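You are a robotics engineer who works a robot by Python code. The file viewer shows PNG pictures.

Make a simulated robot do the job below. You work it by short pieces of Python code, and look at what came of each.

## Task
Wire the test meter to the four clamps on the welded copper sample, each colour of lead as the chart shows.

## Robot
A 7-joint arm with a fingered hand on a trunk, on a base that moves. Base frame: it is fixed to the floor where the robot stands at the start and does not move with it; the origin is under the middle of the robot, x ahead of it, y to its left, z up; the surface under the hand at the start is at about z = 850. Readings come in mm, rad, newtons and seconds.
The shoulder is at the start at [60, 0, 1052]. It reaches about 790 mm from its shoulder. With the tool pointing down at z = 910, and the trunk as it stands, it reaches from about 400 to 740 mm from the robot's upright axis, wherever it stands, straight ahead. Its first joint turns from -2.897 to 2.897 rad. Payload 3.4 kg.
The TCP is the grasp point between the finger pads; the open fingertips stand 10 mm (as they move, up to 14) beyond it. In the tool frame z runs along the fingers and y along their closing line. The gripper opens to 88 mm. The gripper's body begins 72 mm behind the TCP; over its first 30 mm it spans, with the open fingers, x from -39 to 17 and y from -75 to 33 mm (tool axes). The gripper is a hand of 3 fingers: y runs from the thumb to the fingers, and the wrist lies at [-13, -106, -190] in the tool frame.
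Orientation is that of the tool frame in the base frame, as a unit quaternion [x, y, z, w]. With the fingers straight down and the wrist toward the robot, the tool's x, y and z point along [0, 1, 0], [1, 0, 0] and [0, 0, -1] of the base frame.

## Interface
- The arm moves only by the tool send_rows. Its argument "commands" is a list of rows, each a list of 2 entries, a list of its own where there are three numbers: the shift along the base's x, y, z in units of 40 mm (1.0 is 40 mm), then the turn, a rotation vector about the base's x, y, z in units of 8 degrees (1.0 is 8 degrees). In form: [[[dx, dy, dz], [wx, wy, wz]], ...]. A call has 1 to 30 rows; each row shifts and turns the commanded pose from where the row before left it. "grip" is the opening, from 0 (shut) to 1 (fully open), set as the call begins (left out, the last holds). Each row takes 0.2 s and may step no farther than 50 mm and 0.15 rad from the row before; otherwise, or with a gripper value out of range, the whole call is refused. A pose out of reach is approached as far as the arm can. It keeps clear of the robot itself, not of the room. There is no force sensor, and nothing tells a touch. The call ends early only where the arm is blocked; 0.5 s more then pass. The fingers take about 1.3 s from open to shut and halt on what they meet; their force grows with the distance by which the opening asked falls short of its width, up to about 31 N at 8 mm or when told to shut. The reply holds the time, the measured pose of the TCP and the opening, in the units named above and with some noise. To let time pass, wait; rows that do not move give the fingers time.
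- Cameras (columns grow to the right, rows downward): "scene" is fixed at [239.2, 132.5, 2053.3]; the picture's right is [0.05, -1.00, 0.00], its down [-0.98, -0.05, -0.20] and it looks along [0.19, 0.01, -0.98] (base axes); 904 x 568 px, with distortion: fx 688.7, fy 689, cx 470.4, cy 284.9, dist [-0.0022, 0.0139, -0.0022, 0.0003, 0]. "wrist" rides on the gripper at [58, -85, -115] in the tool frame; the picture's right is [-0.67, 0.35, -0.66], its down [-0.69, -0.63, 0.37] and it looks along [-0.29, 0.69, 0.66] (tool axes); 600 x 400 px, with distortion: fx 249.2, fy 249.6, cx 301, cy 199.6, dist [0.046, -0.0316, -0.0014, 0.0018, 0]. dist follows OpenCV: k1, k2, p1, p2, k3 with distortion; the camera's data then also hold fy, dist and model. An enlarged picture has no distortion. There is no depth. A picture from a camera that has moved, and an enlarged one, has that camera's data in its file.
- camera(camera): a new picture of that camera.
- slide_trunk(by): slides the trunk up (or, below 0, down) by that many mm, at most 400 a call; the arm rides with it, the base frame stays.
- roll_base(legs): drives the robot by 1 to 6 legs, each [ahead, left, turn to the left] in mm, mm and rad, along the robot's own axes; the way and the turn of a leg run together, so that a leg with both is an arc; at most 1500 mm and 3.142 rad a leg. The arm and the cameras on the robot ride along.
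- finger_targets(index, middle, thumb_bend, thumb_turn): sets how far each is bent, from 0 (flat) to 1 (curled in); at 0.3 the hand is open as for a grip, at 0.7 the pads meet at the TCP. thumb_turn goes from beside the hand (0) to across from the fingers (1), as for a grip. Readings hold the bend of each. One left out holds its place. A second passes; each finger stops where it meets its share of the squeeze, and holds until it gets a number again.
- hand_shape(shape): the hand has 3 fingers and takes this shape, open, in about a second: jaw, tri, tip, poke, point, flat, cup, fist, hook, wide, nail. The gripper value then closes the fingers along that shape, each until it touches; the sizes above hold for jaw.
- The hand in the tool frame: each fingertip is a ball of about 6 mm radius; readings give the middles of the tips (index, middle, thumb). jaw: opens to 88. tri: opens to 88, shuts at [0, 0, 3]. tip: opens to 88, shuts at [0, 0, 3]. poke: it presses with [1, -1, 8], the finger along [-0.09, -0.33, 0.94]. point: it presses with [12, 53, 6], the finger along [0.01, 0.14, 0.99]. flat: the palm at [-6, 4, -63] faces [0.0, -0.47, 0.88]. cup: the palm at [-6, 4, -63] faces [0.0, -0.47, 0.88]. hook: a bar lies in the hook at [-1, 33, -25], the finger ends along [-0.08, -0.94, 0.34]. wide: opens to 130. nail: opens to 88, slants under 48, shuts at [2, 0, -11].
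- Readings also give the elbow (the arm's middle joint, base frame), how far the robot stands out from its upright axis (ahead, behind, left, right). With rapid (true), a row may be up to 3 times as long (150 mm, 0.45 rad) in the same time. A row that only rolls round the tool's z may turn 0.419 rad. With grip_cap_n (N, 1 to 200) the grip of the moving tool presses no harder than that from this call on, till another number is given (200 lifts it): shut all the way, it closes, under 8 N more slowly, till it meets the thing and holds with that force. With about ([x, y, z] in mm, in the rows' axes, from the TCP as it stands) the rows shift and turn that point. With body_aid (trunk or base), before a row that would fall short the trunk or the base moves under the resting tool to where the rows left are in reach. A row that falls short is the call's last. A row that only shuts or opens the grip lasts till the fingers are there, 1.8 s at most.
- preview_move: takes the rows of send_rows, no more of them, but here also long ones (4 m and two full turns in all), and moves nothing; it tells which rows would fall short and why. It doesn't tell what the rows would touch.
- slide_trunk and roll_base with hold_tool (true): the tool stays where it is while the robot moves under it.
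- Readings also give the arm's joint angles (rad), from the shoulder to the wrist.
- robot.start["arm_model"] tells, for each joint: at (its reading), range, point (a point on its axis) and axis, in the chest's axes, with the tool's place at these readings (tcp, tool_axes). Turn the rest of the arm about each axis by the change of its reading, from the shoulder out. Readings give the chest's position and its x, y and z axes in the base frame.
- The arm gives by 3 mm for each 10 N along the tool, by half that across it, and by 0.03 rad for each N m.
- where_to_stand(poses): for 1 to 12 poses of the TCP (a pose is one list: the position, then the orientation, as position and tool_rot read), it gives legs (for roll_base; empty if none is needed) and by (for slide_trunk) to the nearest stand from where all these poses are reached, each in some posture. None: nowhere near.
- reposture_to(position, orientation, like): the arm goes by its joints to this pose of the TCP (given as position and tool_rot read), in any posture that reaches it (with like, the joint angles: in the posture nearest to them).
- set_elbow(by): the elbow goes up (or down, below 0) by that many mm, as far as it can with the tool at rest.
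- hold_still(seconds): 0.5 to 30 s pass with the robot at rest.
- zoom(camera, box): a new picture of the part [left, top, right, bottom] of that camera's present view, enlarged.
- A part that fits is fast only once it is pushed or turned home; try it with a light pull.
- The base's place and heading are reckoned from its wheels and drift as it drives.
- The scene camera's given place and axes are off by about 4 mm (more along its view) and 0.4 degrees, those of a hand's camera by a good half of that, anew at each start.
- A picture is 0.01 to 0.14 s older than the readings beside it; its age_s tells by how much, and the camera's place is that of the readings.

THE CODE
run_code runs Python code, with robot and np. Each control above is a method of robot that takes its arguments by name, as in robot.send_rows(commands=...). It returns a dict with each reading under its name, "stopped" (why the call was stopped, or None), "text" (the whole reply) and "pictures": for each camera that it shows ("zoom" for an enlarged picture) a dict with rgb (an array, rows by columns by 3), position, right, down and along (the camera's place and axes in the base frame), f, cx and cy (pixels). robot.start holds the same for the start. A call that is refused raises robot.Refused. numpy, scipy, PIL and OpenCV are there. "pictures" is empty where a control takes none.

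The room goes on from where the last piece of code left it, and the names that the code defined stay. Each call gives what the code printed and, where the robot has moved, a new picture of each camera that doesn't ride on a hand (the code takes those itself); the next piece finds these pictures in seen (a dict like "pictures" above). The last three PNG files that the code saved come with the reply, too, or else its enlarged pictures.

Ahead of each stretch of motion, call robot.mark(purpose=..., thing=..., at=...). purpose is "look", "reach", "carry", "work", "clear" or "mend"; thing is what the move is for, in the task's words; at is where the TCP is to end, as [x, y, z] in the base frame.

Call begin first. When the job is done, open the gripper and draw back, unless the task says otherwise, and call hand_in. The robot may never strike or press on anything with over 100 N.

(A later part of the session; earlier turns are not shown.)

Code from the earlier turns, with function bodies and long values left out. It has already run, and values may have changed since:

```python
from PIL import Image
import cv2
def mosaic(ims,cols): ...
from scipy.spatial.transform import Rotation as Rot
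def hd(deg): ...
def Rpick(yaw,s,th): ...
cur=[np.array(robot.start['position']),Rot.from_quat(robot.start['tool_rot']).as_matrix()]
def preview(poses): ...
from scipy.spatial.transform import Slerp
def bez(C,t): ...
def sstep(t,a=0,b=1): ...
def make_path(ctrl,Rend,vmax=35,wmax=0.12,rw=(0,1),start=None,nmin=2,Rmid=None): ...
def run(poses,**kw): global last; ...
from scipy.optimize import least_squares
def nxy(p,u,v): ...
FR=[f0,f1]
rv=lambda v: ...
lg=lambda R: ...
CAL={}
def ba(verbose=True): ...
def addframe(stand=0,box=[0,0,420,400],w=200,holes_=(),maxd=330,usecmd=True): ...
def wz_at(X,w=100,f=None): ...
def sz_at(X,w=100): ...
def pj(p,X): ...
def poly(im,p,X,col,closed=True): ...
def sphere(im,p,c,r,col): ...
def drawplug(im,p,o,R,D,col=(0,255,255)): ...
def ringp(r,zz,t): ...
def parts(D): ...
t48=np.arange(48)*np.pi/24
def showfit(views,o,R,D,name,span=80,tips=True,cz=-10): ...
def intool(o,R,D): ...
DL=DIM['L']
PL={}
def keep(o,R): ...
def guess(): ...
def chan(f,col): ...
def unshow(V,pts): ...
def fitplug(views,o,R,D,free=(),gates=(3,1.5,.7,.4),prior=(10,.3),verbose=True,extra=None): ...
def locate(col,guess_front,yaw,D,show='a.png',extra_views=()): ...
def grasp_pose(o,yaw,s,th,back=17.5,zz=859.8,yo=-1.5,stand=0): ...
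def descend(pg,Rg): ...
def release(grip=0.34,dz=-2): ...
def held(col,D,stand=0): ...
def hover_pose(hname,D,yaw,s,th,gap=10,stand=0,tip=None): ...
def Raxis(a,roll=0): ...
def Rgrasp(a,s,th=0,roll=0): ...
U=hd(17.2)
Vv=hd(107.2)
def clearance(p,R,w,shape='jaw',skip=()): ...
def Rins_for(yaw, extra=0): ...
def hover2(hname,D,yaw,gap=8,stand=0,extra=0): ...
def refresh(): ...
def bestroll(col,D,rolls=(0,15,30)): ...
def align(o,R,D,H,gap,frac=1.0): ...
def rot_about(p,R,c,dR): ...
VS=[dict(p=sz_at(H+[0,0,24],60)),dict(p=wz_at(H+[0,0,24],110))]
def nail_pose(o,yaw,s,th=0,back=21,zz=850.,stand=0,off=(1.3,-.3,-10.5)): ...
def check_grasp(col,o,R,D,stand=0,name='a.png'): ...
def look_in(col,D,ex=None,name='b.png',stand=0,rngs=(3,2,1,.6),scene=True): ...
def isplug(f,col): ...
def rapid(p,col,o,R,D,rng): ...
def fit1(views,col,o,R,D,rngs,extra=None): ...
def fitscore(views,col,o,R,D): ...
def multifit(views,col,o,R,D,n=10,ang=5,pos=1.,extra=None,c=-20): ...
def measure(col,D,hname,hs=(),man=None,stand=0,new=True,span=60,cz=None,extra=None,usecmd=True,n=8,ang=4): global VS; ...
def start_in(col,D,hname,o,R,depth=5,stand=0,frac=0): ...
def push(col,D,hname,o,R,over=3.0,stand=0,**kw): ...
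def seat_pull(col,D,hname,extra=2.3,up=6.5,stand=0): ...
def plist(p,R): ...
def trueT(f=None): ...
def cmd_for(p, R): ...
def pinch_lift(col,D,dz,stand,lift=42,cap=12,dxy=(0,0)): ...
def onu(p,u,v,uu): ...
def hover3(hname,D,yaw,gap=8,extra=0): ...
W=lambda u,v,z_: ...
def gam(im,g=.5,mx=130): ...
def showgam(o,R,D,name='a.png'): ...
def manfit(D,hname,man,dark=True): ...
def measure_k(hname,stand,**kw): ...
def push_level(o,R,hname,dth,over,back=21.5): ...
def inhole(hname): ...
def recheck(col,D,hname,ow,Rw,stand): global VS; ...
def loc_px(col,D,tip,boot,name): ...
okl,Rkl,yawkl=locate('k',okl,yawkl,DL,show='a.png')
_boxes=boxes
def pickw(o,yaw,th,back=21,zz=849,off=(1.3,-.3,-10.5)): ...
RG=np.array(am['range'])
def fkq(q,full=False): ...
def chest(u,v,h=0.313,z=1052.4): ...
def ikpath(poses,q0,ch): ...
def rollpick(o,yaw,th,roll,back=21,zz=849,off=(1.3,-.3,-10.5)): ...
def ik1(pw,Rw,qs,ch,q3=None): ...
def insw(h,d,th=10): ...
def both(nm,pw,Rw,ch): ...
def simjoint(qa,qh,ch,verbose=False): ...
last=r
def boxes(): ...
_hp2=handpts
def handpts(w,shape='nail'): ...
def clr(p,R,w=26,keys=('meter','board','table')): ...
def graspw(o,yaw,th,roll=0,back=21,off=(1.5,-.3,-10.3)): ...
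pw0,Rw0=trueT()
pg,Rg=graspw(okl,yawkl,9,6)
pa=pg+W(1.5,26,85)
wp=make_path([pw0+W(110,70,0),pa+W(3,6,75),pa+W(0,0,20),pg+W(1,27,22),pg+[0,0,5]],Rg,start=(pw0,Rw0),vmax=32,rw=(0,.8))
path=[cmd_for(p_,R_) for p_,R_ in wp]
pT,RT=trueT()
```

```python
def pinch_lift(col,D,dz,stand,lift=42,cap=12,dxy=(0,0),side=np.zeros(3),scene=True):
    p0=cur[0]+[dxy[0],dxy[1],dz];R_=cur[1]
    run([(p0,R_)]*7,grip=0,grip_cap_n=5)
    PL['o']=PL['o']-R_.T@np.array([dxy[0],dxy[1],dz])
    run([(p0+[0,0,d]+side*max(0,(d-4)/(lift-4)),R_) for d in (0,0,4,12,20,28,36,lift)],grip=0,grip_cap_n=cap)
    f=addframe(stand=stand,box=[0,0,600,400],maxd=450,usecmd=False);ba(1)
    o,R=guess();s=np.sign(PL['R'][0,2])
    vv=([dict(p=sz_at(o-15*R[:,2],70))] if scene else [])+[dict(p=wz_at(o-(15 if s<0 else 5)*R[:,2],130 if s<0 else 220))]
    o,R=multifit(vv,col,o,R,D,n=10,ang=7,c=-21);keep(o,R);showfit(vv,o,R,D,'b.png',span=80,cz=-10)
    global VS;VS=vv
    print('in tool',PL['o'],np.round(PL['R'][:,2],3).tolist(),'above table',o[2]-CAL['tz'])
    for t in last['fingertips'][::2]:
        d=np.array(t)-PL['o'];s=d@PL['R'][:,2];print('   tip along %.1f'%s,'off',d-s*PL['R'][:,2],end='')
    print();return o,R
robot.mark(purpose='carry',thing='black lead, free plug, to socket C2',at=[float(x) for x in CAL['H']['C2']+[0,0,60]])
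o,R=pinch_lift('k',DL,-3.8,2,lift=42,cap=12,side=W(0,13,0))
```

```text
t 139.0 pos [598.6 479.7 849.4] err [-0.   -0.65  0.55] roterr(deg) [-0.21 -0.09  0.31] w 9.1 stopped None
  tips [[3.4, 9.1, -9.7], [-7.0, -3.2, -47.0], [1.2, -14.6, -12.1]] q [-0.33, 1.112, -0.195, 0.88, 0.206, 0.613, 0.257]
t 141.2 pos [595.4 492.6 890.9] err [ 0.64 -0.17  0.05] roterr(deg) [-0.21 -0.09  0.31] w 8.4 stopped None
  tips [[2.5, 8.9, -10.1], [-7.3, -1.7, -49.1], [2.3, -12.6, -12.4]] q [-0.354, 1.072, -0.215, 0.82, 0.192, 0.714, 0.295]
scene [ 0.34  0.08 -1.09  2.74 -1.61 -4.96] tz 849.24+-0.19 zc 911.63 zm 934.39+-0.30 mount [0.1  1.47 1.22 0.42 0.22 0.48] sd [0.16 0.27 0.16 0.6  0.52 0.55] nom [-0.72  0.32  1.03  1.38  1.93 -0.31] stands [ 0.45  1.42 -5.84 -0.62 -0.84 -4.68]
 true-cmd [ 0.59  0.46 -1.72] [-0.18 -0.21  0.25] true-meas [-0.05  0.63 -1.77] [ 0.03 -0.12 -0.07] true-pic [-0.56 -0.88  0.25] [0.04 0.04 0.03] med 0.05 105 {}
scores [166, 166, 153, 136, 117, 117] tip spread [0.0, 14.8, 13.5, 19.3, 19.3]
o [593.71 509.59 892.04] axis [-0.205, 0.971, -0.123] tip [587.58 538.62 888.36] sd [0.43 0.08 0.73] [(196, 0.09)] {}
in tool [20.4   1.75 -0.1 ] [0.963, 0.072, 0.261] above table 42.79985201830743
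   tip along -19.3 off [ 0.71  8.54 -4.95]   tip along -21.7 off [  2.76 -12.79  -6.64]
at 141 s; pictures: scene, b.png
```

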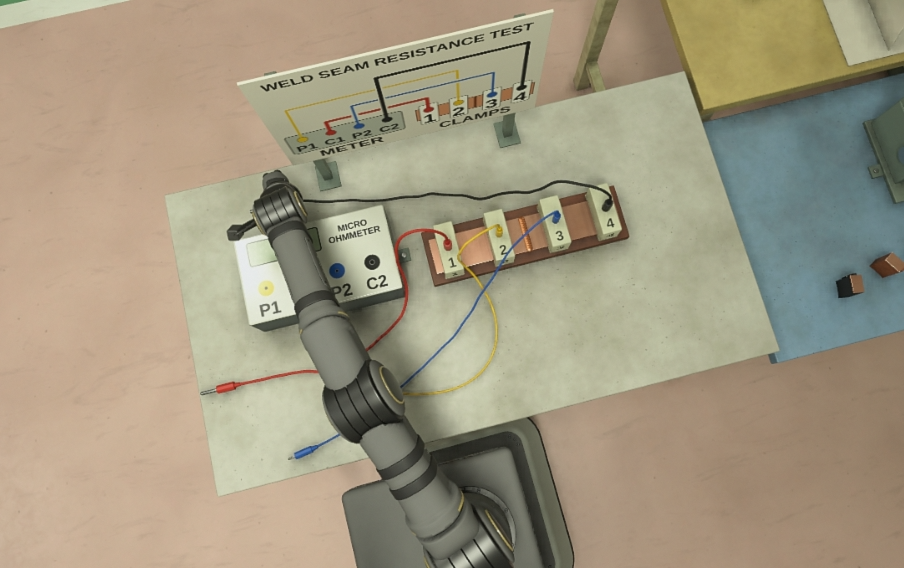

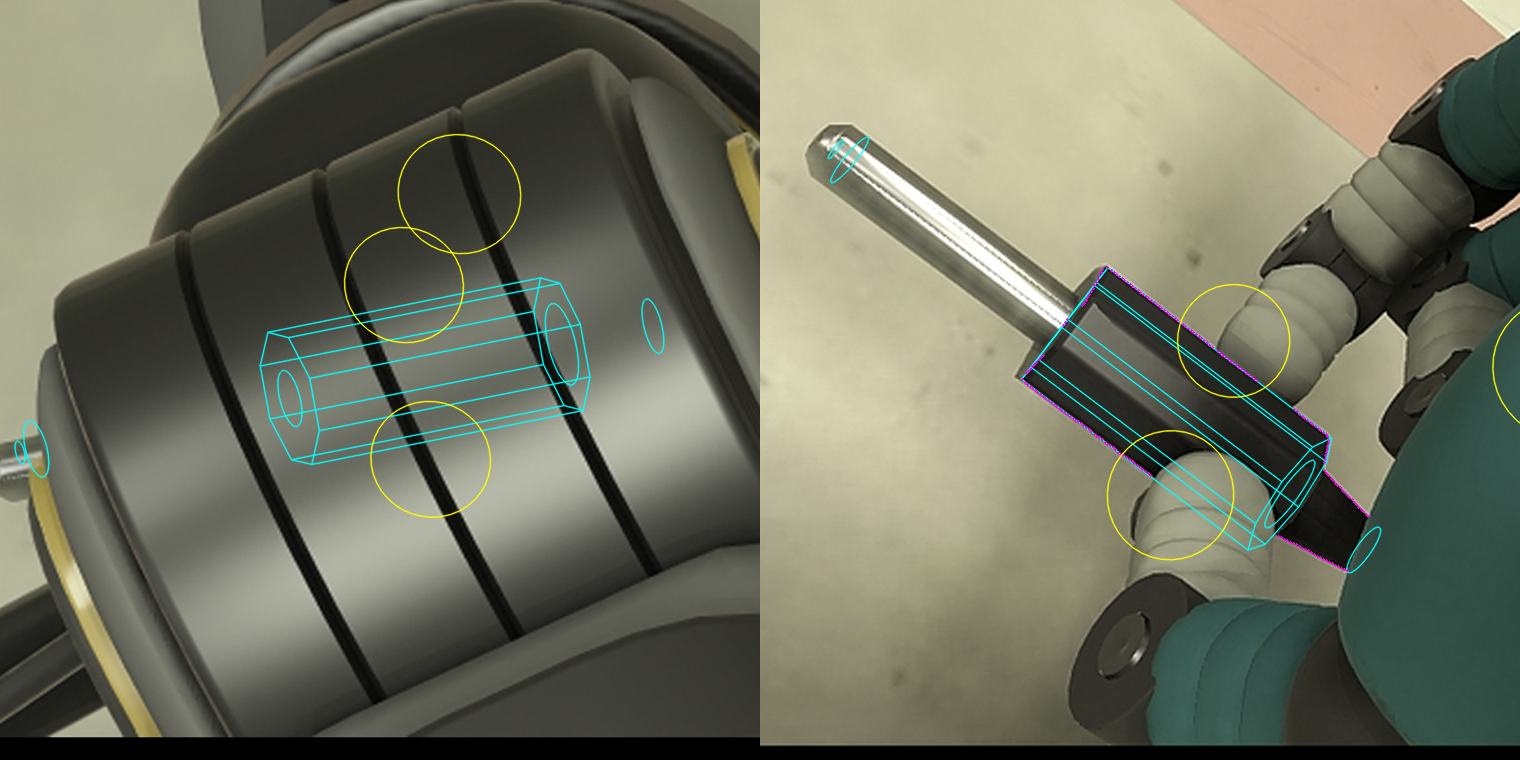

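```python
_showfit=showfit
def showfit(views,o,R,D,name,span=80,tips=True,cz=-10):
    ims=[]
    for V in views:
        p=V['p'];c=pj(p,o+R[:,2]*cz)[0];sc=((o-p['position'])@p['along'])/p['f'];kk=sc*760/span
        A=np.array([[kk,0,380-kk*c[0]],[0,kk,380-kk*c[1]]]);im=cv2.warpAffine(p['rgb'],A,(760,760),flags=cv2.INTER_CUBIC)
        q=dict(p);q['f']=p['f']*kk;q['cx']=p['cx']*kk+A[0,2];q['cy']=p['cy']*kk+A[1,2];q['rgb']=im.copy();V['shown']=q
        drawplug(im,q,o,R,D)
        for e in V.get('E',()): cv2.circle(im,(int(round(e[0]*kk+A[0,2])),int(round(e[1]*kk+A[1,2]))),1,(255,0,255),-1)
        if 'hole' in V: poly(im,q,V['hole'][0]+ringp(V['hole'][1],0,t48),(0,255,0))
        if tips:
            T=trueT()
            for t in last['fingertips']: sphere(im,q,T[0]+T[1]@t,6,(255,255,0))
        ims.append(im)
    Image.fromarray(mosaic(ims,2)).save(name)
V=VS[1];V['man']={k:unshow(V,v) for k,v in dict(tip=[(819,136)],pin=[(900,157),(1000,233),(1070,286),(850,196),(950,268),(1035,330)],body=[(1150,298),(1300,412),(1050,400),(1130,460),(1020,374),(1105,266),(1331,438)],boot=[(1345,492),(1300,548)]).items()};V['E']=V['E0']=np.zeros((0,2))
o,R=guess();o,R,_=fitplug([V],o,R,DL,gates=(1,1));keep(o,R);print(PL)
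VS[0]=dict(p=sz_at(o+15*R[:,2],70));showfit(VS,o,R,DL,'b.png',span=80,cz=0)
for t in last['fingertips'][::2]:
    d=np.array(t)-PL['o'];s=d@PL['R'][:,2];print('   tip along %.1f'%s,'off',d-s*PL['R'][:,2],end='')
```

```text
o [590.89 510.06 896.92] axis [-0.246, 0.968, -0.043] tip [583.53 539.02 895.62] sd [0.25 0.08 0.45] [(2, 0.19), (6, 0.22), (7, 0.08), (2, 0.11)] {}
{'o': array([22.27, -1.36, -4.45]), 'R': array([[ 0.17, -0.08,  0.98],
       [ 0.31,  0.95,  0.02],
       [-0.94,  0.3 ,  0.19]])}
   tip along -20.2 off [ 0.1  10.72 -1.84]   tip along -21.4 off [  1.01 -10.75  -3.93]
at 141 s; pictures: b.png
```

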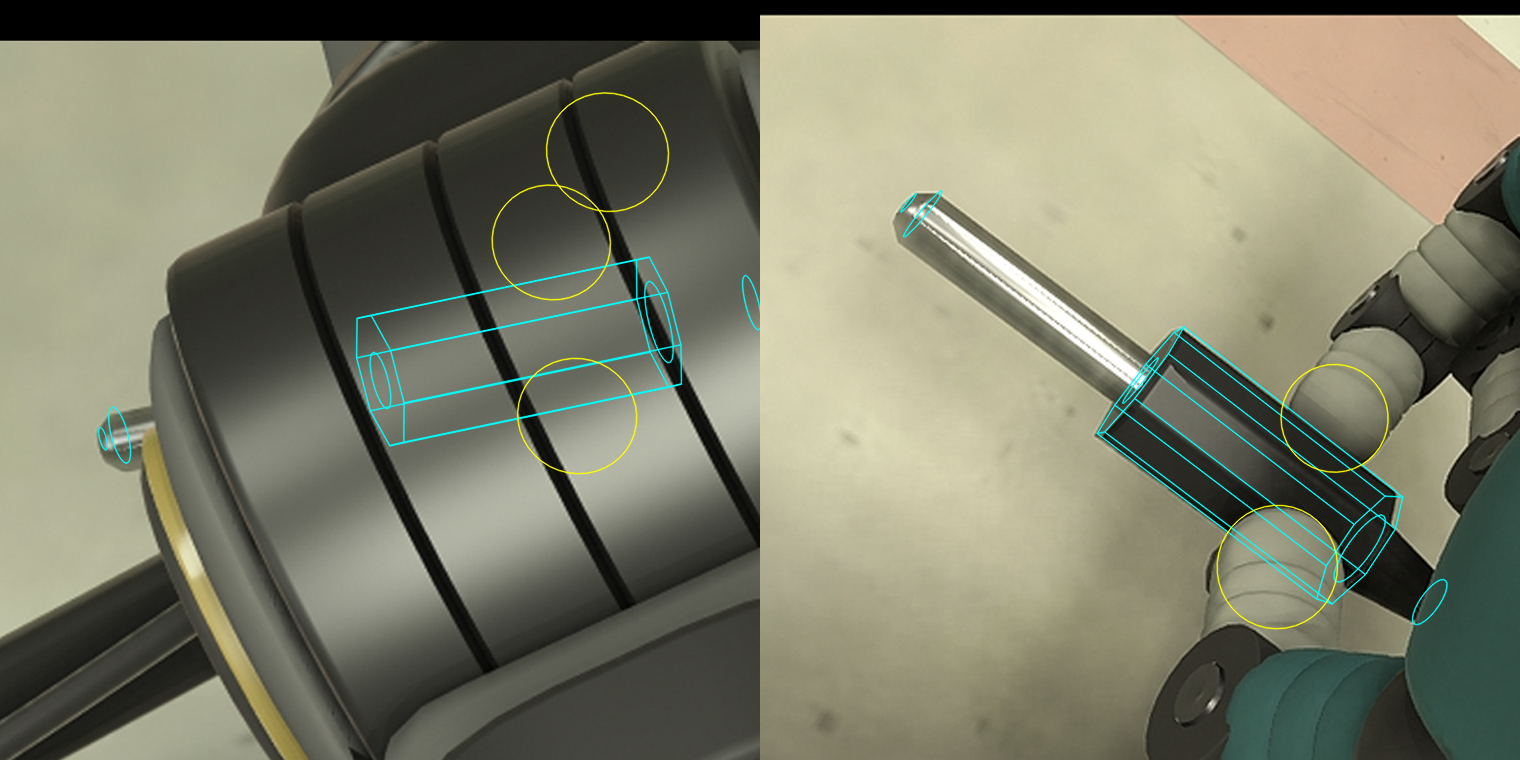

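```python
def hoverw(hname,D,yaw,gap=9,extra=0):
    Ri=Rins_for(yaw,extra);tipT=PL['o']+PL['R'][:,2]*D['pl'];return CAL['H'][hname]+[0,0,gap]-Ri@tipT,Ri
def showpath(wp,D=None,w=10,keys=('meter','board','table')):
    ch=(np.array(last['chest position']),np.array(last['chest axes']).T)
    qs=ikpath(wp,last['joint angles'],ch)
    for (p_,R_),(q_,e) in zip(wp,qs):
        t=p_+R_@(PL['o']+PL['R'][:,2]*D['pl']) if D else p_
        print(np.round([p_@U,p_@Vv,p_[2]]),'tip',np.round([t@U,t@Vv,t[2]]),' '.join('%s %.0f %s'%(k,*v) for k,v in clr(p_,R_,w,keys).items()),np.round(q_,1).tolist(),'%.0f'%e)
pw0,Rw0=trueT()
pe,Re=hoverw('C2',DL,-22)
print(pe,np.round(Re,2),'seated:',clr(pe-[0,0,9+30+4],Re,10))
wp=make_path([pw0+W(2,6,85),pw0+W(-5,6,150),pe+W(50,70,70),pe+[0,0,30],pe],Re,start=(pw0,Rw0),vmax=28,wmax=.11,rw=(.1,.88))
showpath(wp,DL)
```

```text
[503.07 310.5  994.29] [[-0.18  0.37  0.91]
 [ 0.05  0.93 -0.37]
 [-0.98 -0.02 -0.19]] seated: {'meter': (5.8, 'idx2.0'), 'table': (50.3, 'cam0.0'), 'board': (166.6, 'idx2.0')}
[715. 292. 899.] tip [717. 343. 905.] meter 17 thb2.0 table 52 idx0.0 board 7 back33 [-0.4, 1.1, -0.2, 0.8, 0.2, 0.7, 0.3] 0
[715. 293. 919.] tip [717. 344. 925.] meter 22 thb1.2 table 73 idx0.0 board 8 back33 [-0.4, 1.0, -0.2, 0.8, 0.2, 0.8, 0.3] 0
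[713. 292. 944.] tip [713. 344. 949.] meter 31 thb1.0 table 98 idx0.0 board 11 back33 [-0.4, 1.0, -0.2, 0.8, 0.2, 0.8, 0.3] 0
[709. 290. 965.] tip [707. 342. 965.] meter 44 thb1.0 table 119 idx0.0 board 18 back33 [-0.4, 0.9, -0.3, 0.9, 0.1, 0.8, 0.3] 0
[704. 286. 981.] tip [699. 337. 976.] meter 55 thb1.0 table 135 idx0.0 board 25 back33 [-0.5, 0.9, -0.3, 0.9, 0.0, 0.8, 0.2] 0
[698. 281. 993.] tip [691. 332. 984.] meter 65 thb1.0 table 148 idx0.0 board 33 back33 [-0.5, 0.8, -0.4, 1.0, -0.0, 0.7, 0.2] 0
[ 691.  275. 1003.] tip [682. 325. 989.] meter 73 thb1.0 table 158 idx0.0 board 38 mid2.0 [-0.6, 0.7, -0.4, 1.1, -0.1, 0.7, 0.2] 0
[ 684.  269. 1011.] tip [673. 316. 993.] meter 80 thb1.0 table 165 thb1.0 board 42 mid2.0 [-0.6, 0.7, -0.4, 1.2, -0.2, 0.6, 0.2] 0
[ 676.  262. 1018.] tip [664. 307. 996.] meter 86 thb1.0 table 171 thb1.0 board 48 mid2.0 [-0.7, 0.6, -0.5, 1.3, -0.3, 0.5, 0.2] 0
[ 668.  254. 1023.] tip [655. 296. 997.] meter 90 thb1.0 table 175 thb1.0 board 55 mid2.0 [-0.8, 0.6, -0.6, 1.4, -0.4, 0.5, 0.2] 0
[ 660.  246. 1028.] tip [646. 285. 997.] meter 94 thb1.0 table 179 thb1.0 board 64 mid2.0 [-0.9, 0.5, -0.7, 1.5, -0.5, 0.4, 0.3] 0
[ 651.  237. 1031.] tip [636. 272. 997.] meter 96 thb1.0 table 181 thb1.0 board 74 mid2.0 [-1.1, 0.5, -0.8, 1.6, -0.6, 0.3, 0.3] 0
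[ 642.  227. 1033.] tip [627. 259. 995.] meter 97 thb1.0 table 182 thb1.0 board 84 mid2.0 [-1.2, 0.6, -1.0, 1.7, -0.7, 0.2, 0.4] 0
[ 632.  217. 1034.] tip [618. 245. 993.] meter 97 thb1.0 table 182 thb1.0 board 94 idx2.0 [-1.4, 0.6, -1.2, 1.8, -0.7, 0.1, 0.4] 0
[ 622.  207. 1034.] tip [609. 231. 990.] meter 92 cam0.0 table 172 cam0.0 board 106 idx2.0 [-1.5, 0.8, -1.4, 2.0, -0.7, -0.1, 0.4] 0
[ 613.  196. 1032.] tip [600. 215. 986.] meter 85 cam0.0 table 160 cam0.0 board 118 idx2.0 [-1.6, 0.9, -1.5, 2.1, -0.6, -0.2, 0.4] 0
[ 603.  185. 1029.] tip [591. 199. 981.] meter 80 cam0.0 table 147 cam0.0 board 130 idx2.0 [-1.6, 1.1, -1.6, 2.2, -0.5, -0.4, 0.3] 0
[ 592.  173. 1024.] tip [582. 183. 975.] meter 76 cam0.0 table 134 cam0.0 board 143 idx2.0 [-1.6, 1.2, -1.6, 2.2, -0.4, -0.5, 0.2] 0
[ 582.  161. 1016.] tip [574. 166. 965.] meter 72 idx2.0 table 117 cam0.0 board 156 idx2.0 [-1.6, 1.4, -1.6, 2.3, -0.3, -0.6, 0.2] 0
[ 574.  150. 1003.] tip [566. 154. 952.] meter 58 idx2.0 table 102 cam0.0 board 165 idx2.0 [-1.6, 1.5, -1.6, 2.4, -0.2, -0.7, 0.1] 0
[572. 148. 994.] tip [565. 152. 943.] meter 49 idx2.0 table 93 cam0.0 board 166 idx2.0 [-1.6, 1.5, -1.5, 2.4, -0.2, -0.7, 0.1] 0
at 141 s; pictures: none, as the robot has not moved
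```

```python
def chest_w():
    sp_,sR_=CAL['stand'][FR[-1]['stand']];return sR_@np.array(last['chest position'])+sp_,sR_@np.array(last['chest axes']).T
def natpath(ctrl,Rend,qend,start,rw=(0,1),vmax=28,wmax=.11,q0_=None):
    ch=chest_w();qa=np.array(last['joint angles'] if q0_ is None else q0_);C=[start[0]]+list(ctrl)
    qe,e=ik1(C[-1],Rend,qend,ch,q3=qend[2]);print('qend',np.round(qe,2),round(e,2))
    ts=np.linspace(0,1,61);Ps=[];Rs=[];q=qa.copy();Q=[]
    for t in ts:
        P=bez(C,t);f=np.clip((t-rw[0])/(rw[1]-rw[0]),0,1);f=.5*f+.5*sstep(f)
        qq=qa*(1-f)+qe*f;pt=ch[1].T@(P-ch[0])
        def mk(x): y=qq.copy();y[[0,1,3]]=x;return y
        s=least_squares(lambda x:fkq(mk(x))[0]-pt,q[[0,1,3]]);q=mk(s.x);Q.append(q);Ps.append(P);Rs.append(ch[1]@fkq(q)[1])
    # blend into the plain turn at both ends, so that it starts and ends straight
    sl=Slerp([0,1],Rot.from_matrix([start[1],Rend]));out=[]
    for t,R_ in zip(ts,Rs):
        f=np.clip((t-rw[0])/(rw[1]-rw[0]),0,1);Rp=sl([.5*f+.5*sstep(f)]).as_matrix()[0];k=min(1,sstep(min(1,f/.35)),sstep(min(1,(1-f)/.3)))
        out.append(rv(lg(R_@Rp.T)*k)@Rp)
    Ps=np.array(Ps);RR=Rot.from_matrix(out)
    dp=np.linalg.norm(np.diff(Ps,axis=0),axis=1)/vmax;dw=(RR[1:]*RR[:-1].inv()).magnitude()/wmax
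    c=np.r_[0,np.cumsum(np.maximum(np.sqrt(dp**2+.3*dw**2),dw)+1e-9)];L=c[-1];n=int(np.ceil(L+2));w=np.ones(n);w[0]=w[-1]=.35;w[1]=w[-2]=.75
    S_=Slerp(ts,RR);res=[]
    for si in np.cumsum(w)/w.sum()*L:
        t=min(1,np.interp(si,c,ts));res.append((bez(C,t),S_([t]).as_matrix()[0]))
    res[-1]=(np.array(C[-1],float),Rend);return res
def showpath(wp,D=None,w=10,keys=('meter','board'),q3=None):
    ch=chest_w();q=np.array(last['joint angles'])
    for p_,R_ in wp:
        pt=ch[1].T@(p_-ch[0]);Rt=ch[1].T@R_;qp=q.copy()
        s=least_squares(lambda x:(lambda a:np.r_[a[0]-pt,lg(a[1]@Rt.T)*300,(x-qp),(x[2]+.5)*.5])(fkq(x)),np.clip(q,RG[:,0]+.021,RG[:,1]-.021),bounds=(RG[:,0]+.02,RG[:,1]-.02));q=s.x
        t=p_+R_@(PL['o']+PL['R'][:,2]*D['pl']) if D else p_;a=R_@PL['R'][:,2]
        print(np.round([p_@U,p_@Vv,p_[2]]).tolist(),'tip z %.0f'%t[2],'ax',np.round([a@U,a@Vv,a[2]],1).tolist(),' '.join('%s %.0f'%(k,v[0]) for k,v in clr(p_,R_,w,keys).items()),np.round(q,1).tolist(),'%.0f'%np.linalg.norm(s.fun[:6]))
wp=natpath([pw0+W(2,6,85),pw0+W(-5,6,150),pe+W(50,70,70),pe+[0,0,30],pe],Re,[-.8,.5,-.5,2.37,.3,-1,-1.3],(pw0,Rw0),rw=(.1,.92))
showpath(wp,DL)
```

```text
qend [-0.77  0.26 -0.5   2.4   0.38 -0.88 -1.54] 0.0
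[715.0, 292.0, 899.0] tip z 905 ax [0.1, 1.0, -0.0] meter 17 board 7 [-0.4, 1.1, -0.2, 0.8, 0.2, 0.7, 0.3] 0
[715.0, 293.0, 920.0] tip z 926 ax [0.1, 1.0, -0.0] meter 22 board 8 [-0.4, 1.0, -0.3, 0.8, 0.2, 0.8, 0.3] 0
[713.0, 292.0, 945.0] tip z 950 ax [0.0, 1.0, -0.1] meter 31 board 11 [-0.4, 1.0, -0.3, 0.8, 0.2, 0.8, 0.3] 0
[709.0, 290.0, 967.0] tip z 968 ax [-0.0, 1.0, -0.1] meter 44 board 17 [-0.5, 0.9, -0.3, 0.9, 0.2, 0.7, 0.2] 0
[704.0, 286.0, 981.0] tip z 981 ax [-0.1, 1.0, -0.2] meter 54 board 23 [-0.5, 0.8, -0.3, 1.1, 0.2, 0.6, 0.1] 0
[698.0, 281.0, 993.0] tip z 990 ax [-0.1, 1.0, -0.2] meter 62 board 31 [-0.5, 0.7, -0.3, 1.2, 0.2, 0.5, 0.0] 0
[692.0, 276.0, 1002.0] tip z 997 ax [-0.2, 1.0, -0.2] meter 68 board 38 [-0.5, 0.6, -0.3, 1.4, 0.2, 0.3, -0.1] 0
[684.0, 269.0, 1011.0] tip z 1003 ax [-0.2, 0.9, -0.3] meter 75 board 43 [-0.5, 0.5, -0.3, 1.5, 0.2, 0.2, -0.2] 0
[676.0, 261.0, 1018.0] tip z 1006 ax [-0.2, 0.9, -0.4] meter 81 board 51 [-0.5, 0.5, -0.3, 1.6, 0.1, 0.1, -0.3] 0
[667.0, 253.0, 1024.0] tip z 1007 ax [-0.2, 0.9, -0.5] meter 85 board 60 [-0.5, 0.4, -0.3, 1.7, 0.1, 0.0, -0.3] 0
[658.0, 244.0, 1029.0] tip z 1007 ax [-0.2, 0.8, -0.5] meter 89 board 71 [-0.6, 0.4, -0.4, 1.8, 0.1, -0.1, -0.4] 0
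[648.0, 234.0, 1032.0] tip z 1006 ax [-0.2, 0.8, -0.6] meter 91 board 83 [-0.7, 0.3, -0.5, 1.9, 0.1, -0.2, -0.5] 0
[638.0, 224.0, 1034.0] tip z 1003 ax [-0.2, 0.7, -0.7] meter 92 board 95 [-0.8, 0.3, -0.6, 2.0, 0.1, -0.2, -0.6] 0
[628.0, 213.0, 1034.0] tip z 999 ax [-0.2, 0.6, -0.8] meter 92 board 107 [-0.9, 0.2, -0.7, 2.1, 0.2, -0.3, -0.8] 0
[618.0, 203.0, 1033.0] tip z 995 ax [-0.1, 0.6, -0.8] meter 88 board 118 [-0.9, 0.2, -0.7, 2.1, 0.3, -0.4, -0.9] 0
[609.0, 193.0, 1032.0] tip z 989 ax [-0.1, 0.5, -0.9] meter 83 board 128 [-1.0, 0.2, -0.7, 2.2, 0.3, -0.5, -1.1] 0
[602.0, 184.0, 1029.0] tip z 984 ax [-0.1, 0.4, -0.9] meter 80 board 135 [-1.0, 0.2, -0.7, 2.2, 0.4, -0.6, -1.3] 0
[595.0, 176.0, 1026.0] tip z 978 ax [-0.0, 0.3, -1.0] meter 78 board 142 [-1.0, 0.2, -0.7, 2.3, 0.5, -0.6, -1.4] 0
[588.0, 168.0, 1021.0] tip z 972 ax [-0.0, 0.2, -1.0] meter 76 board 149 [-1.0, 0.2, -0.7, 2.3, 0.5, -0.7, -1.5] 0
[580.0, 158.0, 1014.0] tip z 964 ax [-0.0, 0.1, -1.0] meter 71 board 157 [-1.0, 0.2, -0.7, 2.3, 0.5, -0.8, -1.6] 0
[574.0, 150.0, 1003.0] tip z 952 ax [-0.0, -0.0, -1.0] meter 58 board 164 [-0.9, 0.3, -0.7, 2.4, 0.4, -0.8, -1.5] 0
[572.0, 148.0, 994.0] tip z 943 ax [0.0, -0.0, -1.0] meter 49 board 166 [-0.9, 0.3, -0.6, 2.4, 0.4, -0.9, -1.5] 0
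at 141 s; pictures: none, as the robot has not moved
```

```python
path=[cmd_for(p_,R_) for p_,R_ in wp]
r=preview(path)
if 'every row is in reach' in r['text']:
    run(path)
    f=addframe(stand=2,box=[0,0,600,400],maxd=450,usecmd=False);ba(1)
    o,R=guess()
    VS=[dict(p=sz_at(o-R[:,2]*5,80),sw=1.5),dict(p=wz_at(o-R[:,2]*0,260))]
    for V in VS: V['hole']=(CAL['H']['C2'],3.62)
    showfit(VS,o,R,DL,'b.png',span=90,cz=0)
```

```text
every row is in reach
fingertips at the last pose, as now bent (base frame): [[496.0, 325.0, 996.0], [458.0, 329.0, 1012.0], [486.0, 306.0, 996.0]]
t 146.2 pos [503.  313.6 995.9] err [ 1.37  0.36 -0.11] roterr(deg) [-0.    0.06 -0.19] w 8.3 stopped None
  tips [[3.2, 8.8, -9.7], [-7.3, -1.7, -49.1], [2.3, -12.6, -12.4]] q [-1.447, 0.581, -1.223, 2.395, 0.279, -0.744, -1.075]
scene [ 0.34  0.08 -1.09  2.74 -1.61 -4.96] tz 849.24+-0.19 zc 911.62 zm 934.39+-0.30 mount [0.11 1.47 1.22 0.42 0.25 0.47] sd [0.16 0.27 0.16 0.6  0.51 0.55] nom [-0.69  0.3   1.02  1.37  1.98 -0.34] stands [ 0.45  1.42 -5.84 -0.62 -0.84 -4.68]
 true-cmd [ 0.61  0.18 -1.03] [ 0.    0.11 -0.16] true-meas [-0.76 -0.18 -0.92] [0.   0.05 0.03] true-pic [1.19 0.29 1.44] [-0.   -0.05 -0.03] med 0.00 0 {}
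at 146 s; pictures: scene, b.png
```

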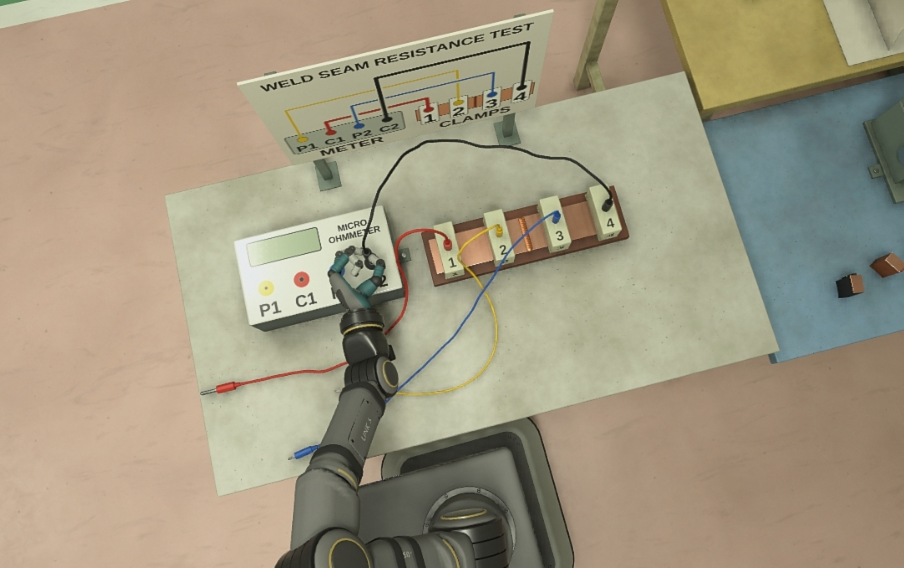

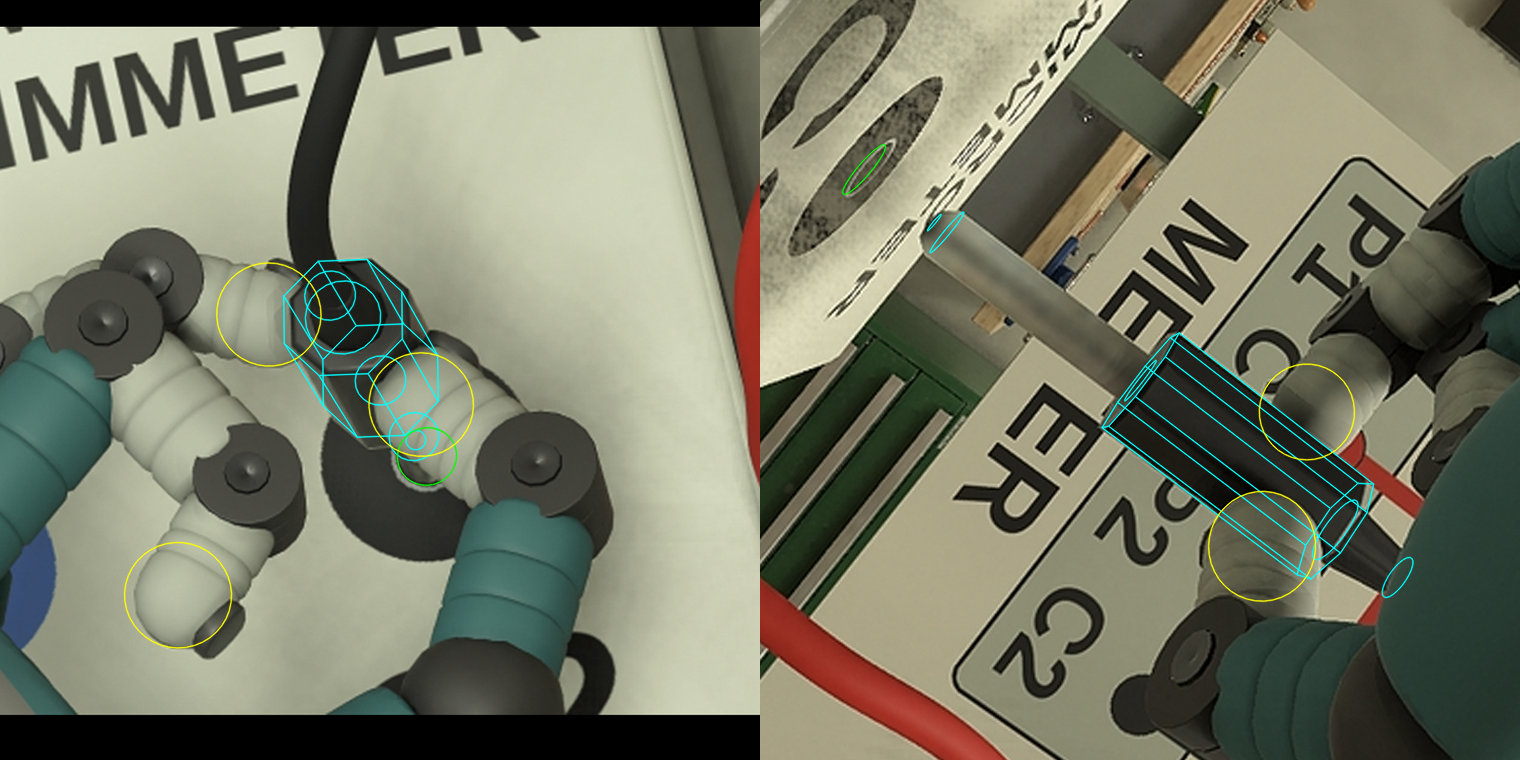

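```python
w=robot.camera(camera='wrist')['pictures']['wrist'];Image.fromarray(cv2.resize(w['rgb'],None,fx=2,fy=2,interpolation=cv2.INTER_CUBIC)).save('a.png')
def holeviews(names,w=70):
    out=[];ims=[]
    for k in names:
        p=wz_at(CAL['H'][k],w);out.append(p);im=cv2.resize(p['rgb'],None,fx=1.5,fy=1.5,interpolation=cv2.INTER_CUBIC);ims.append(im)
        print(k,pj(p,CAL['H'][k])[0]*1.5)
    Image.fromarray(mosaic(ims,2)).save('c.png');return out
HV=holeviews(['C2','P2','C1','P1'])
```

```text
C2 [448.   296.85]
P2 [449.59 295.46]
C1 [448.49 172.65]
P1 [ 453.07 -749.33]
at 146 s; pictures: a.png, c.png
```

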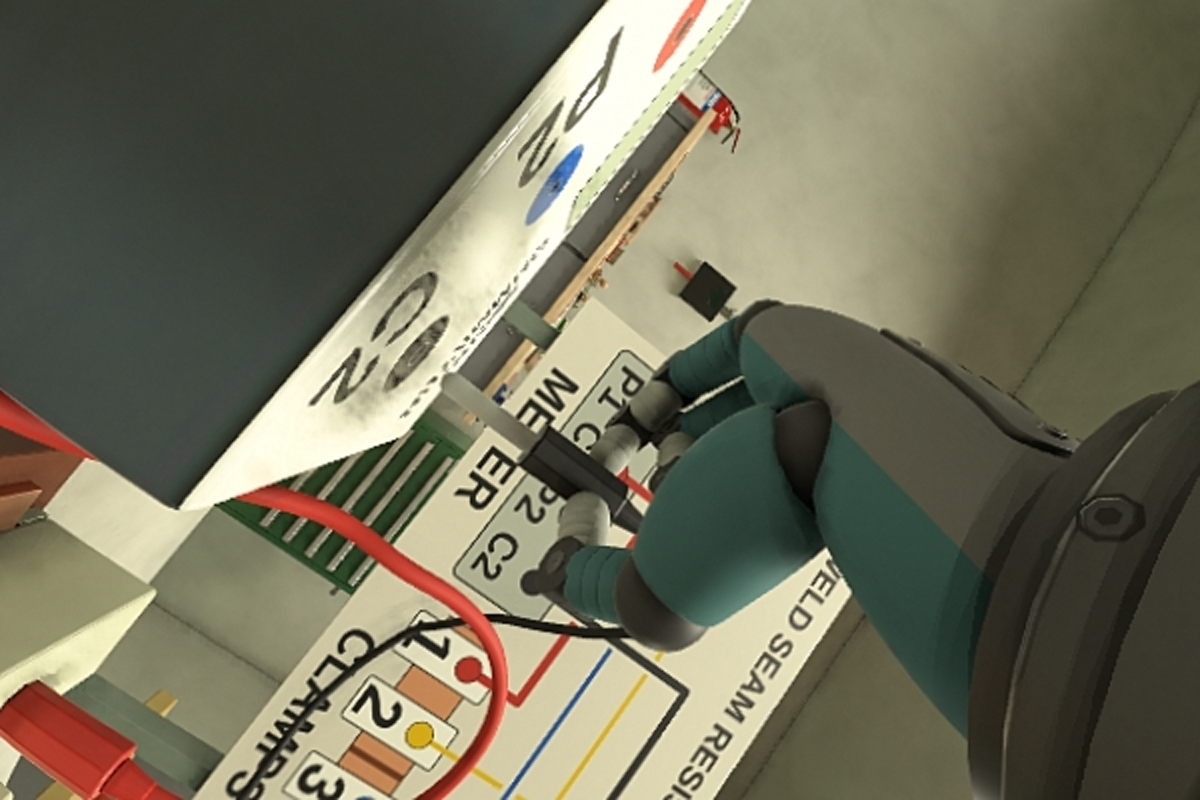

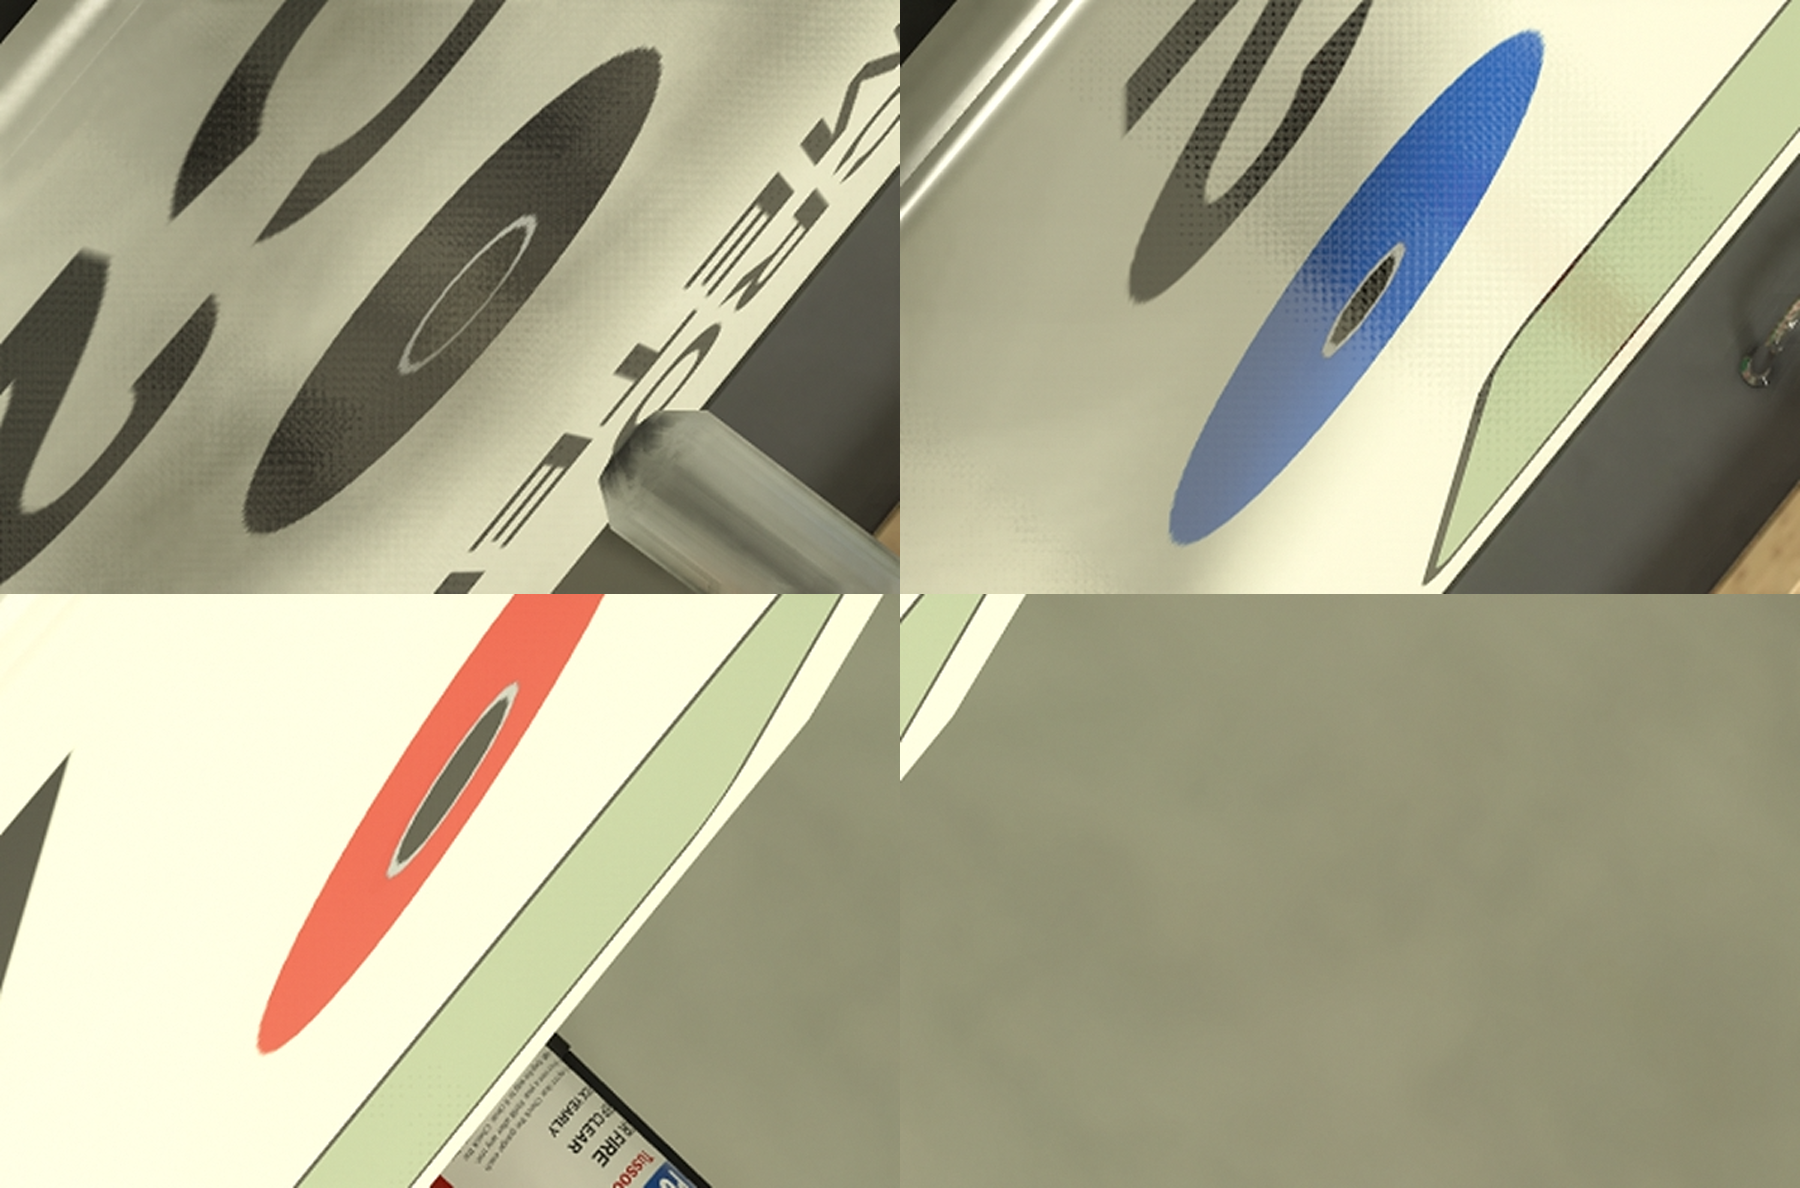

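```python
def setholes(HV,names,pts):
    f=FR[-1]
    for p,k,pt in zip(HV,names,pts):
        if pt is not None: f['H'][k]=nxy(p,*((np.array(pt,float)+.5)/1.5-.5))
    ba(1)
setholes(HV,['C2','P2','C1'],[(467.5,294.5),(464.5,299.5),(453,186)])
def views(hname,D,span=70,ws=60,ww=220,cz=-5):
    global VS
    o,R=guess()
    VS=[dict(p=sz_at(o-R[:,2]*15,ws),sw=1.5),dict(p=wz_at(o+R[:,2]*cz,ww))]
    for V in VS: V['hole']=(CAL['H'][hname],D['pr']+.62)
    show2(o,R,D,span,cz)
def show2(o,R,D,span=70,cz=-5,sspan=40,dark=True):
    showfit(VS[:1],o,R,D,'b.png',span=sspan,tips=False,cz=-15);showfit(VS[1:],o,R,D,'b.png',span=span,tips=False,cz=cz)
    ims=[(gam(V['shown']['rgb'].astype(float),.8,150) if dark else V['shown']['rgb'].copy()) for V in VS]
    for V,im in zip(VS,list(ims)):
        im=im.copy();q=V['shown'];drawplug(im,q,o,R,D,(255,0,0) if dark else (0,255,255))
        if 'hole' in V: poly(im,q,V['hole'][0]+ringp(V['hole'][1],0,t48),(0,255,0))
        for e in V.get('E',()):
            e2=(np.array(e[:2])-[V['p']['cx'],V['p']['cy']])*q['f']/V['p']['f']+[q['cx'],q['cy']];cv2.circle(im,(int(round(e2[0])),int(round(e2[1]))),1,(255,0,255),-1)
        ims.append(im)
    Image.fromarray(mosaic(ims,2)).save('b.png')
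views('C2',DL,span=75,cz=-3)
```

```text
scene [ 0.4   0.11 -1.26  2.72 -1.59 -5.04] tz 849.31+-0.18 zc 911.69 zm 934.48+-0.27 mount [0.16 1.47 1.2  0.33 0.25 0.51] sd [0.15 0.26 0.16 0.59 0.51 0.55] nom [-0.69  0.3   1.02  1.37  1.97 -0.33] stands [ 0.43  1.48 -5.89 -0.56 -1.32 -4.34]
 true-cmd [ 0.24 -0.3  -1.31] [ 0.01  0.15 -0.05] true-meas [-1.13 -0.66 -1.2 ] [0.02 0.09 0.14] true-pic [ 0.83 -0.19  1.15] [ 0.01 -0.01  0.08] med 0.00 0 {'C2': array([ 0., -0.]), 'P2': array([-0.08,  0.03]), 'C1': array([ 0.06, -0.02])}
at 146 s; pictures: b.png
```

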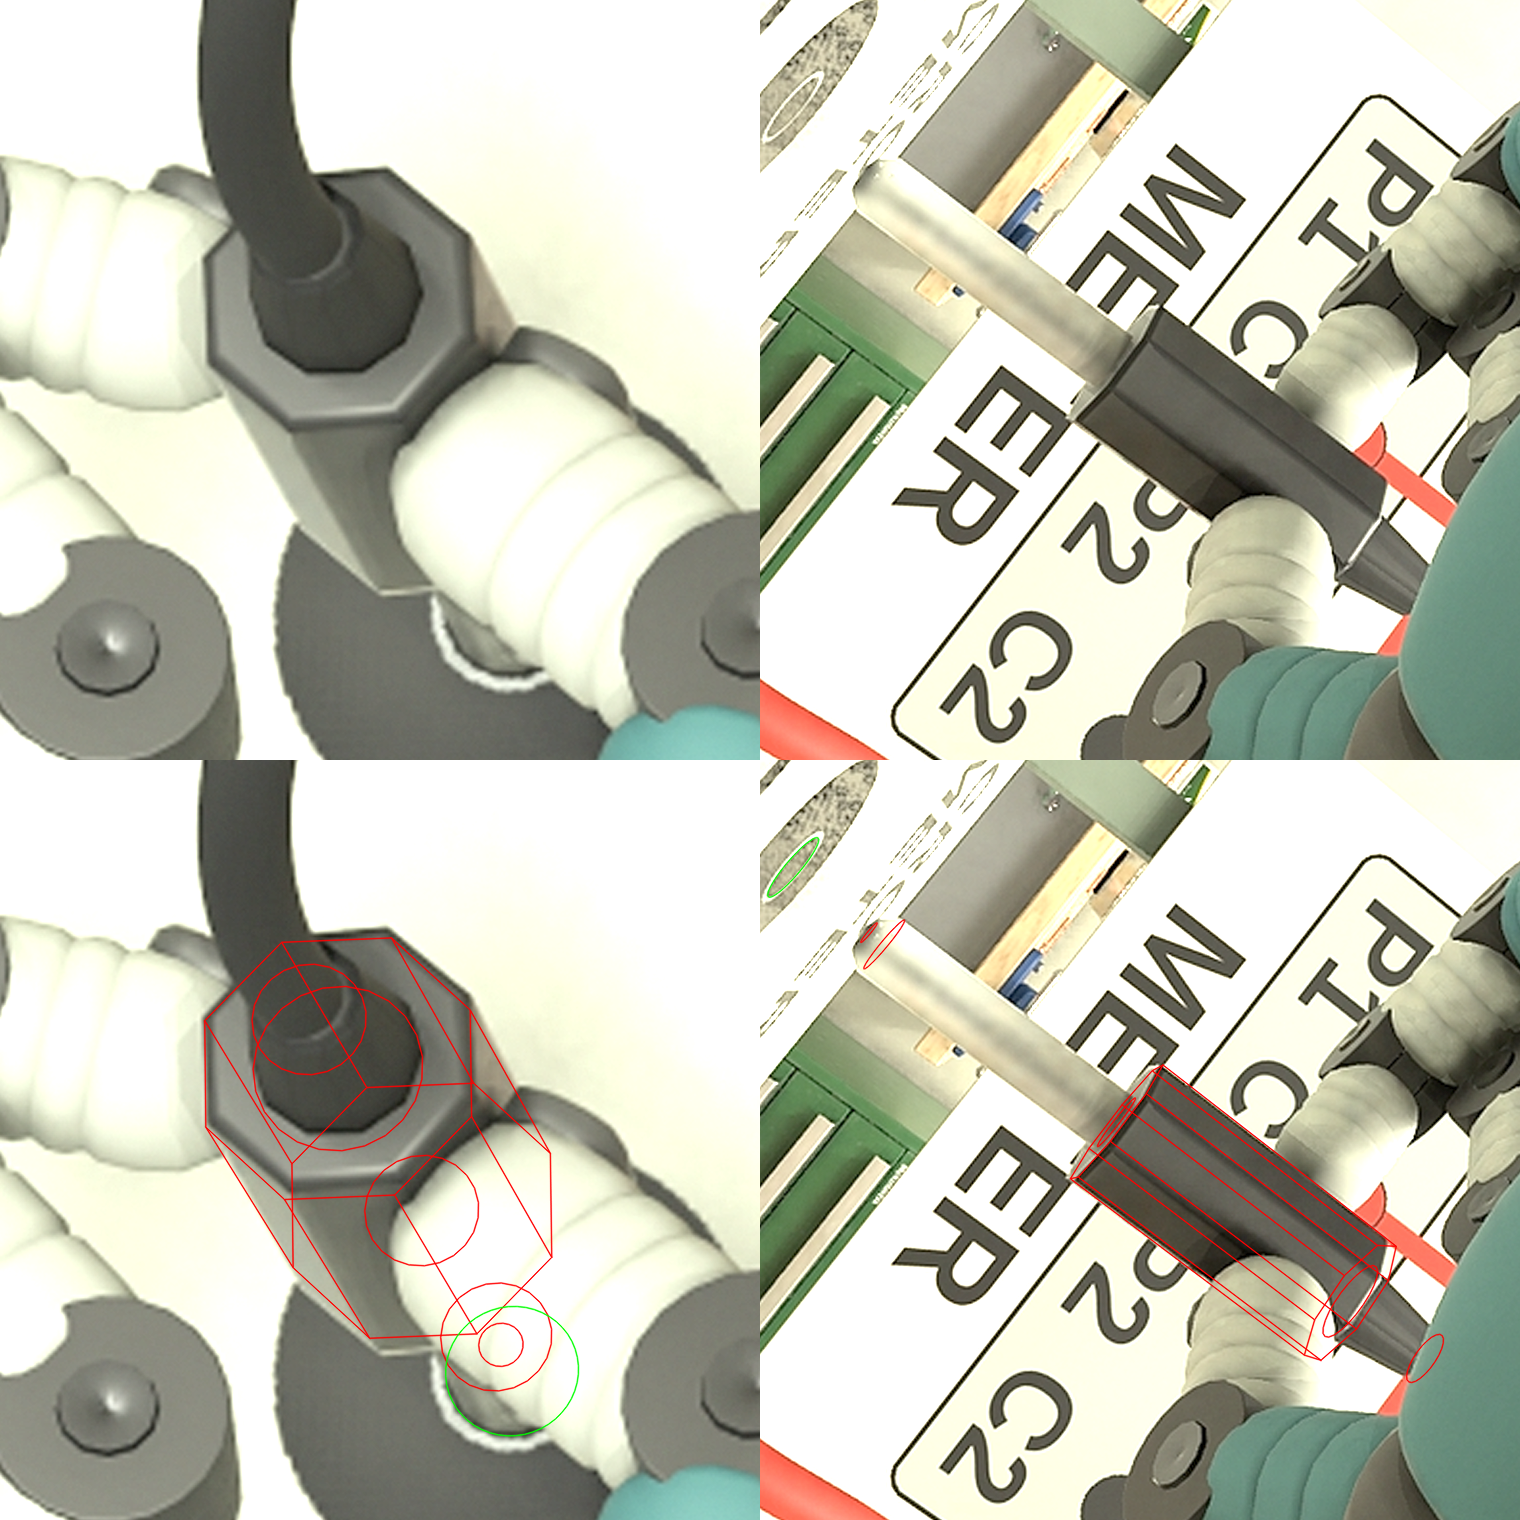

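```python
def manfit2(D,hname,man,extra=None,**kw):
    o,R=guess()
    for V,m in zip(VS,man): V['man']={k:unshow(V,v) for k,v in m.items()};V['E']=V['E0']=np.zeros((0,2))
    o,R,_=fitplug(VS,o,R,D,gates=(1,1),extra=extra);keep(o,R);H=CAL['H'][hname]
    print('TIP-HOLE',o+R[:,2]*D['pl']-H,'front-hole',o-H,'in tool',PL['o'],np.round(PL['R'][:,2],3).tolist())
    for t in last['fingertips'][::2]:
        d=np.array(t)-PL['o'];s=d@PL['R'][:,2];print('   tip along %.1f'%s,'off',d-s*PL['R'][:,2],end='')
    print();show2(o,R,D,**kw);return o,R
o,R=manfit2(DL,'C2',[dict(body=[(355,168),(430,201),(205,305),(255,447),(280,490),(345,564),(410,595),(495,281)],base=[(421,290),(350,370),(300,369),(252,310),(406,245)],top=[(360,235),(338,268),(305,280)]),
 dict(tip=[(862,173)],pin=[(940,186),(1030,255),(1115,320),(880,231),(980,305),(1070,372)],body=[(1200,337),(1290,406),(1370,468),(1110,443),(1190,503)],boot=[(1410,556),(1385,600)])],span=75,cz=-3)
```

```text
o [492.84 310.57 973.49] axis [-0.075, -0.02, -0.997] tip [490.58 309.98 943.68] sd [0.11 0.04 0.06] [(8, 0.09), (5, 0.09), (3, 0.07), (2, 0.16), (6, 0.34), (5, 0.25), (2, 0.69)] {}
TIP-HOLE [-3.86 -1.92  9.2 ] front-hole [-1.6  -1.34 39.01] in tool [22.71 -2.17 -5.2 ] [0.991, -0.024, 0.133]
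   tip along -20.2 off [ 0.5  10.48 -1.81]   tip along -20.9 off [  0.32 -10.94  -4.41]
at 146 s; pictures: b.png
```

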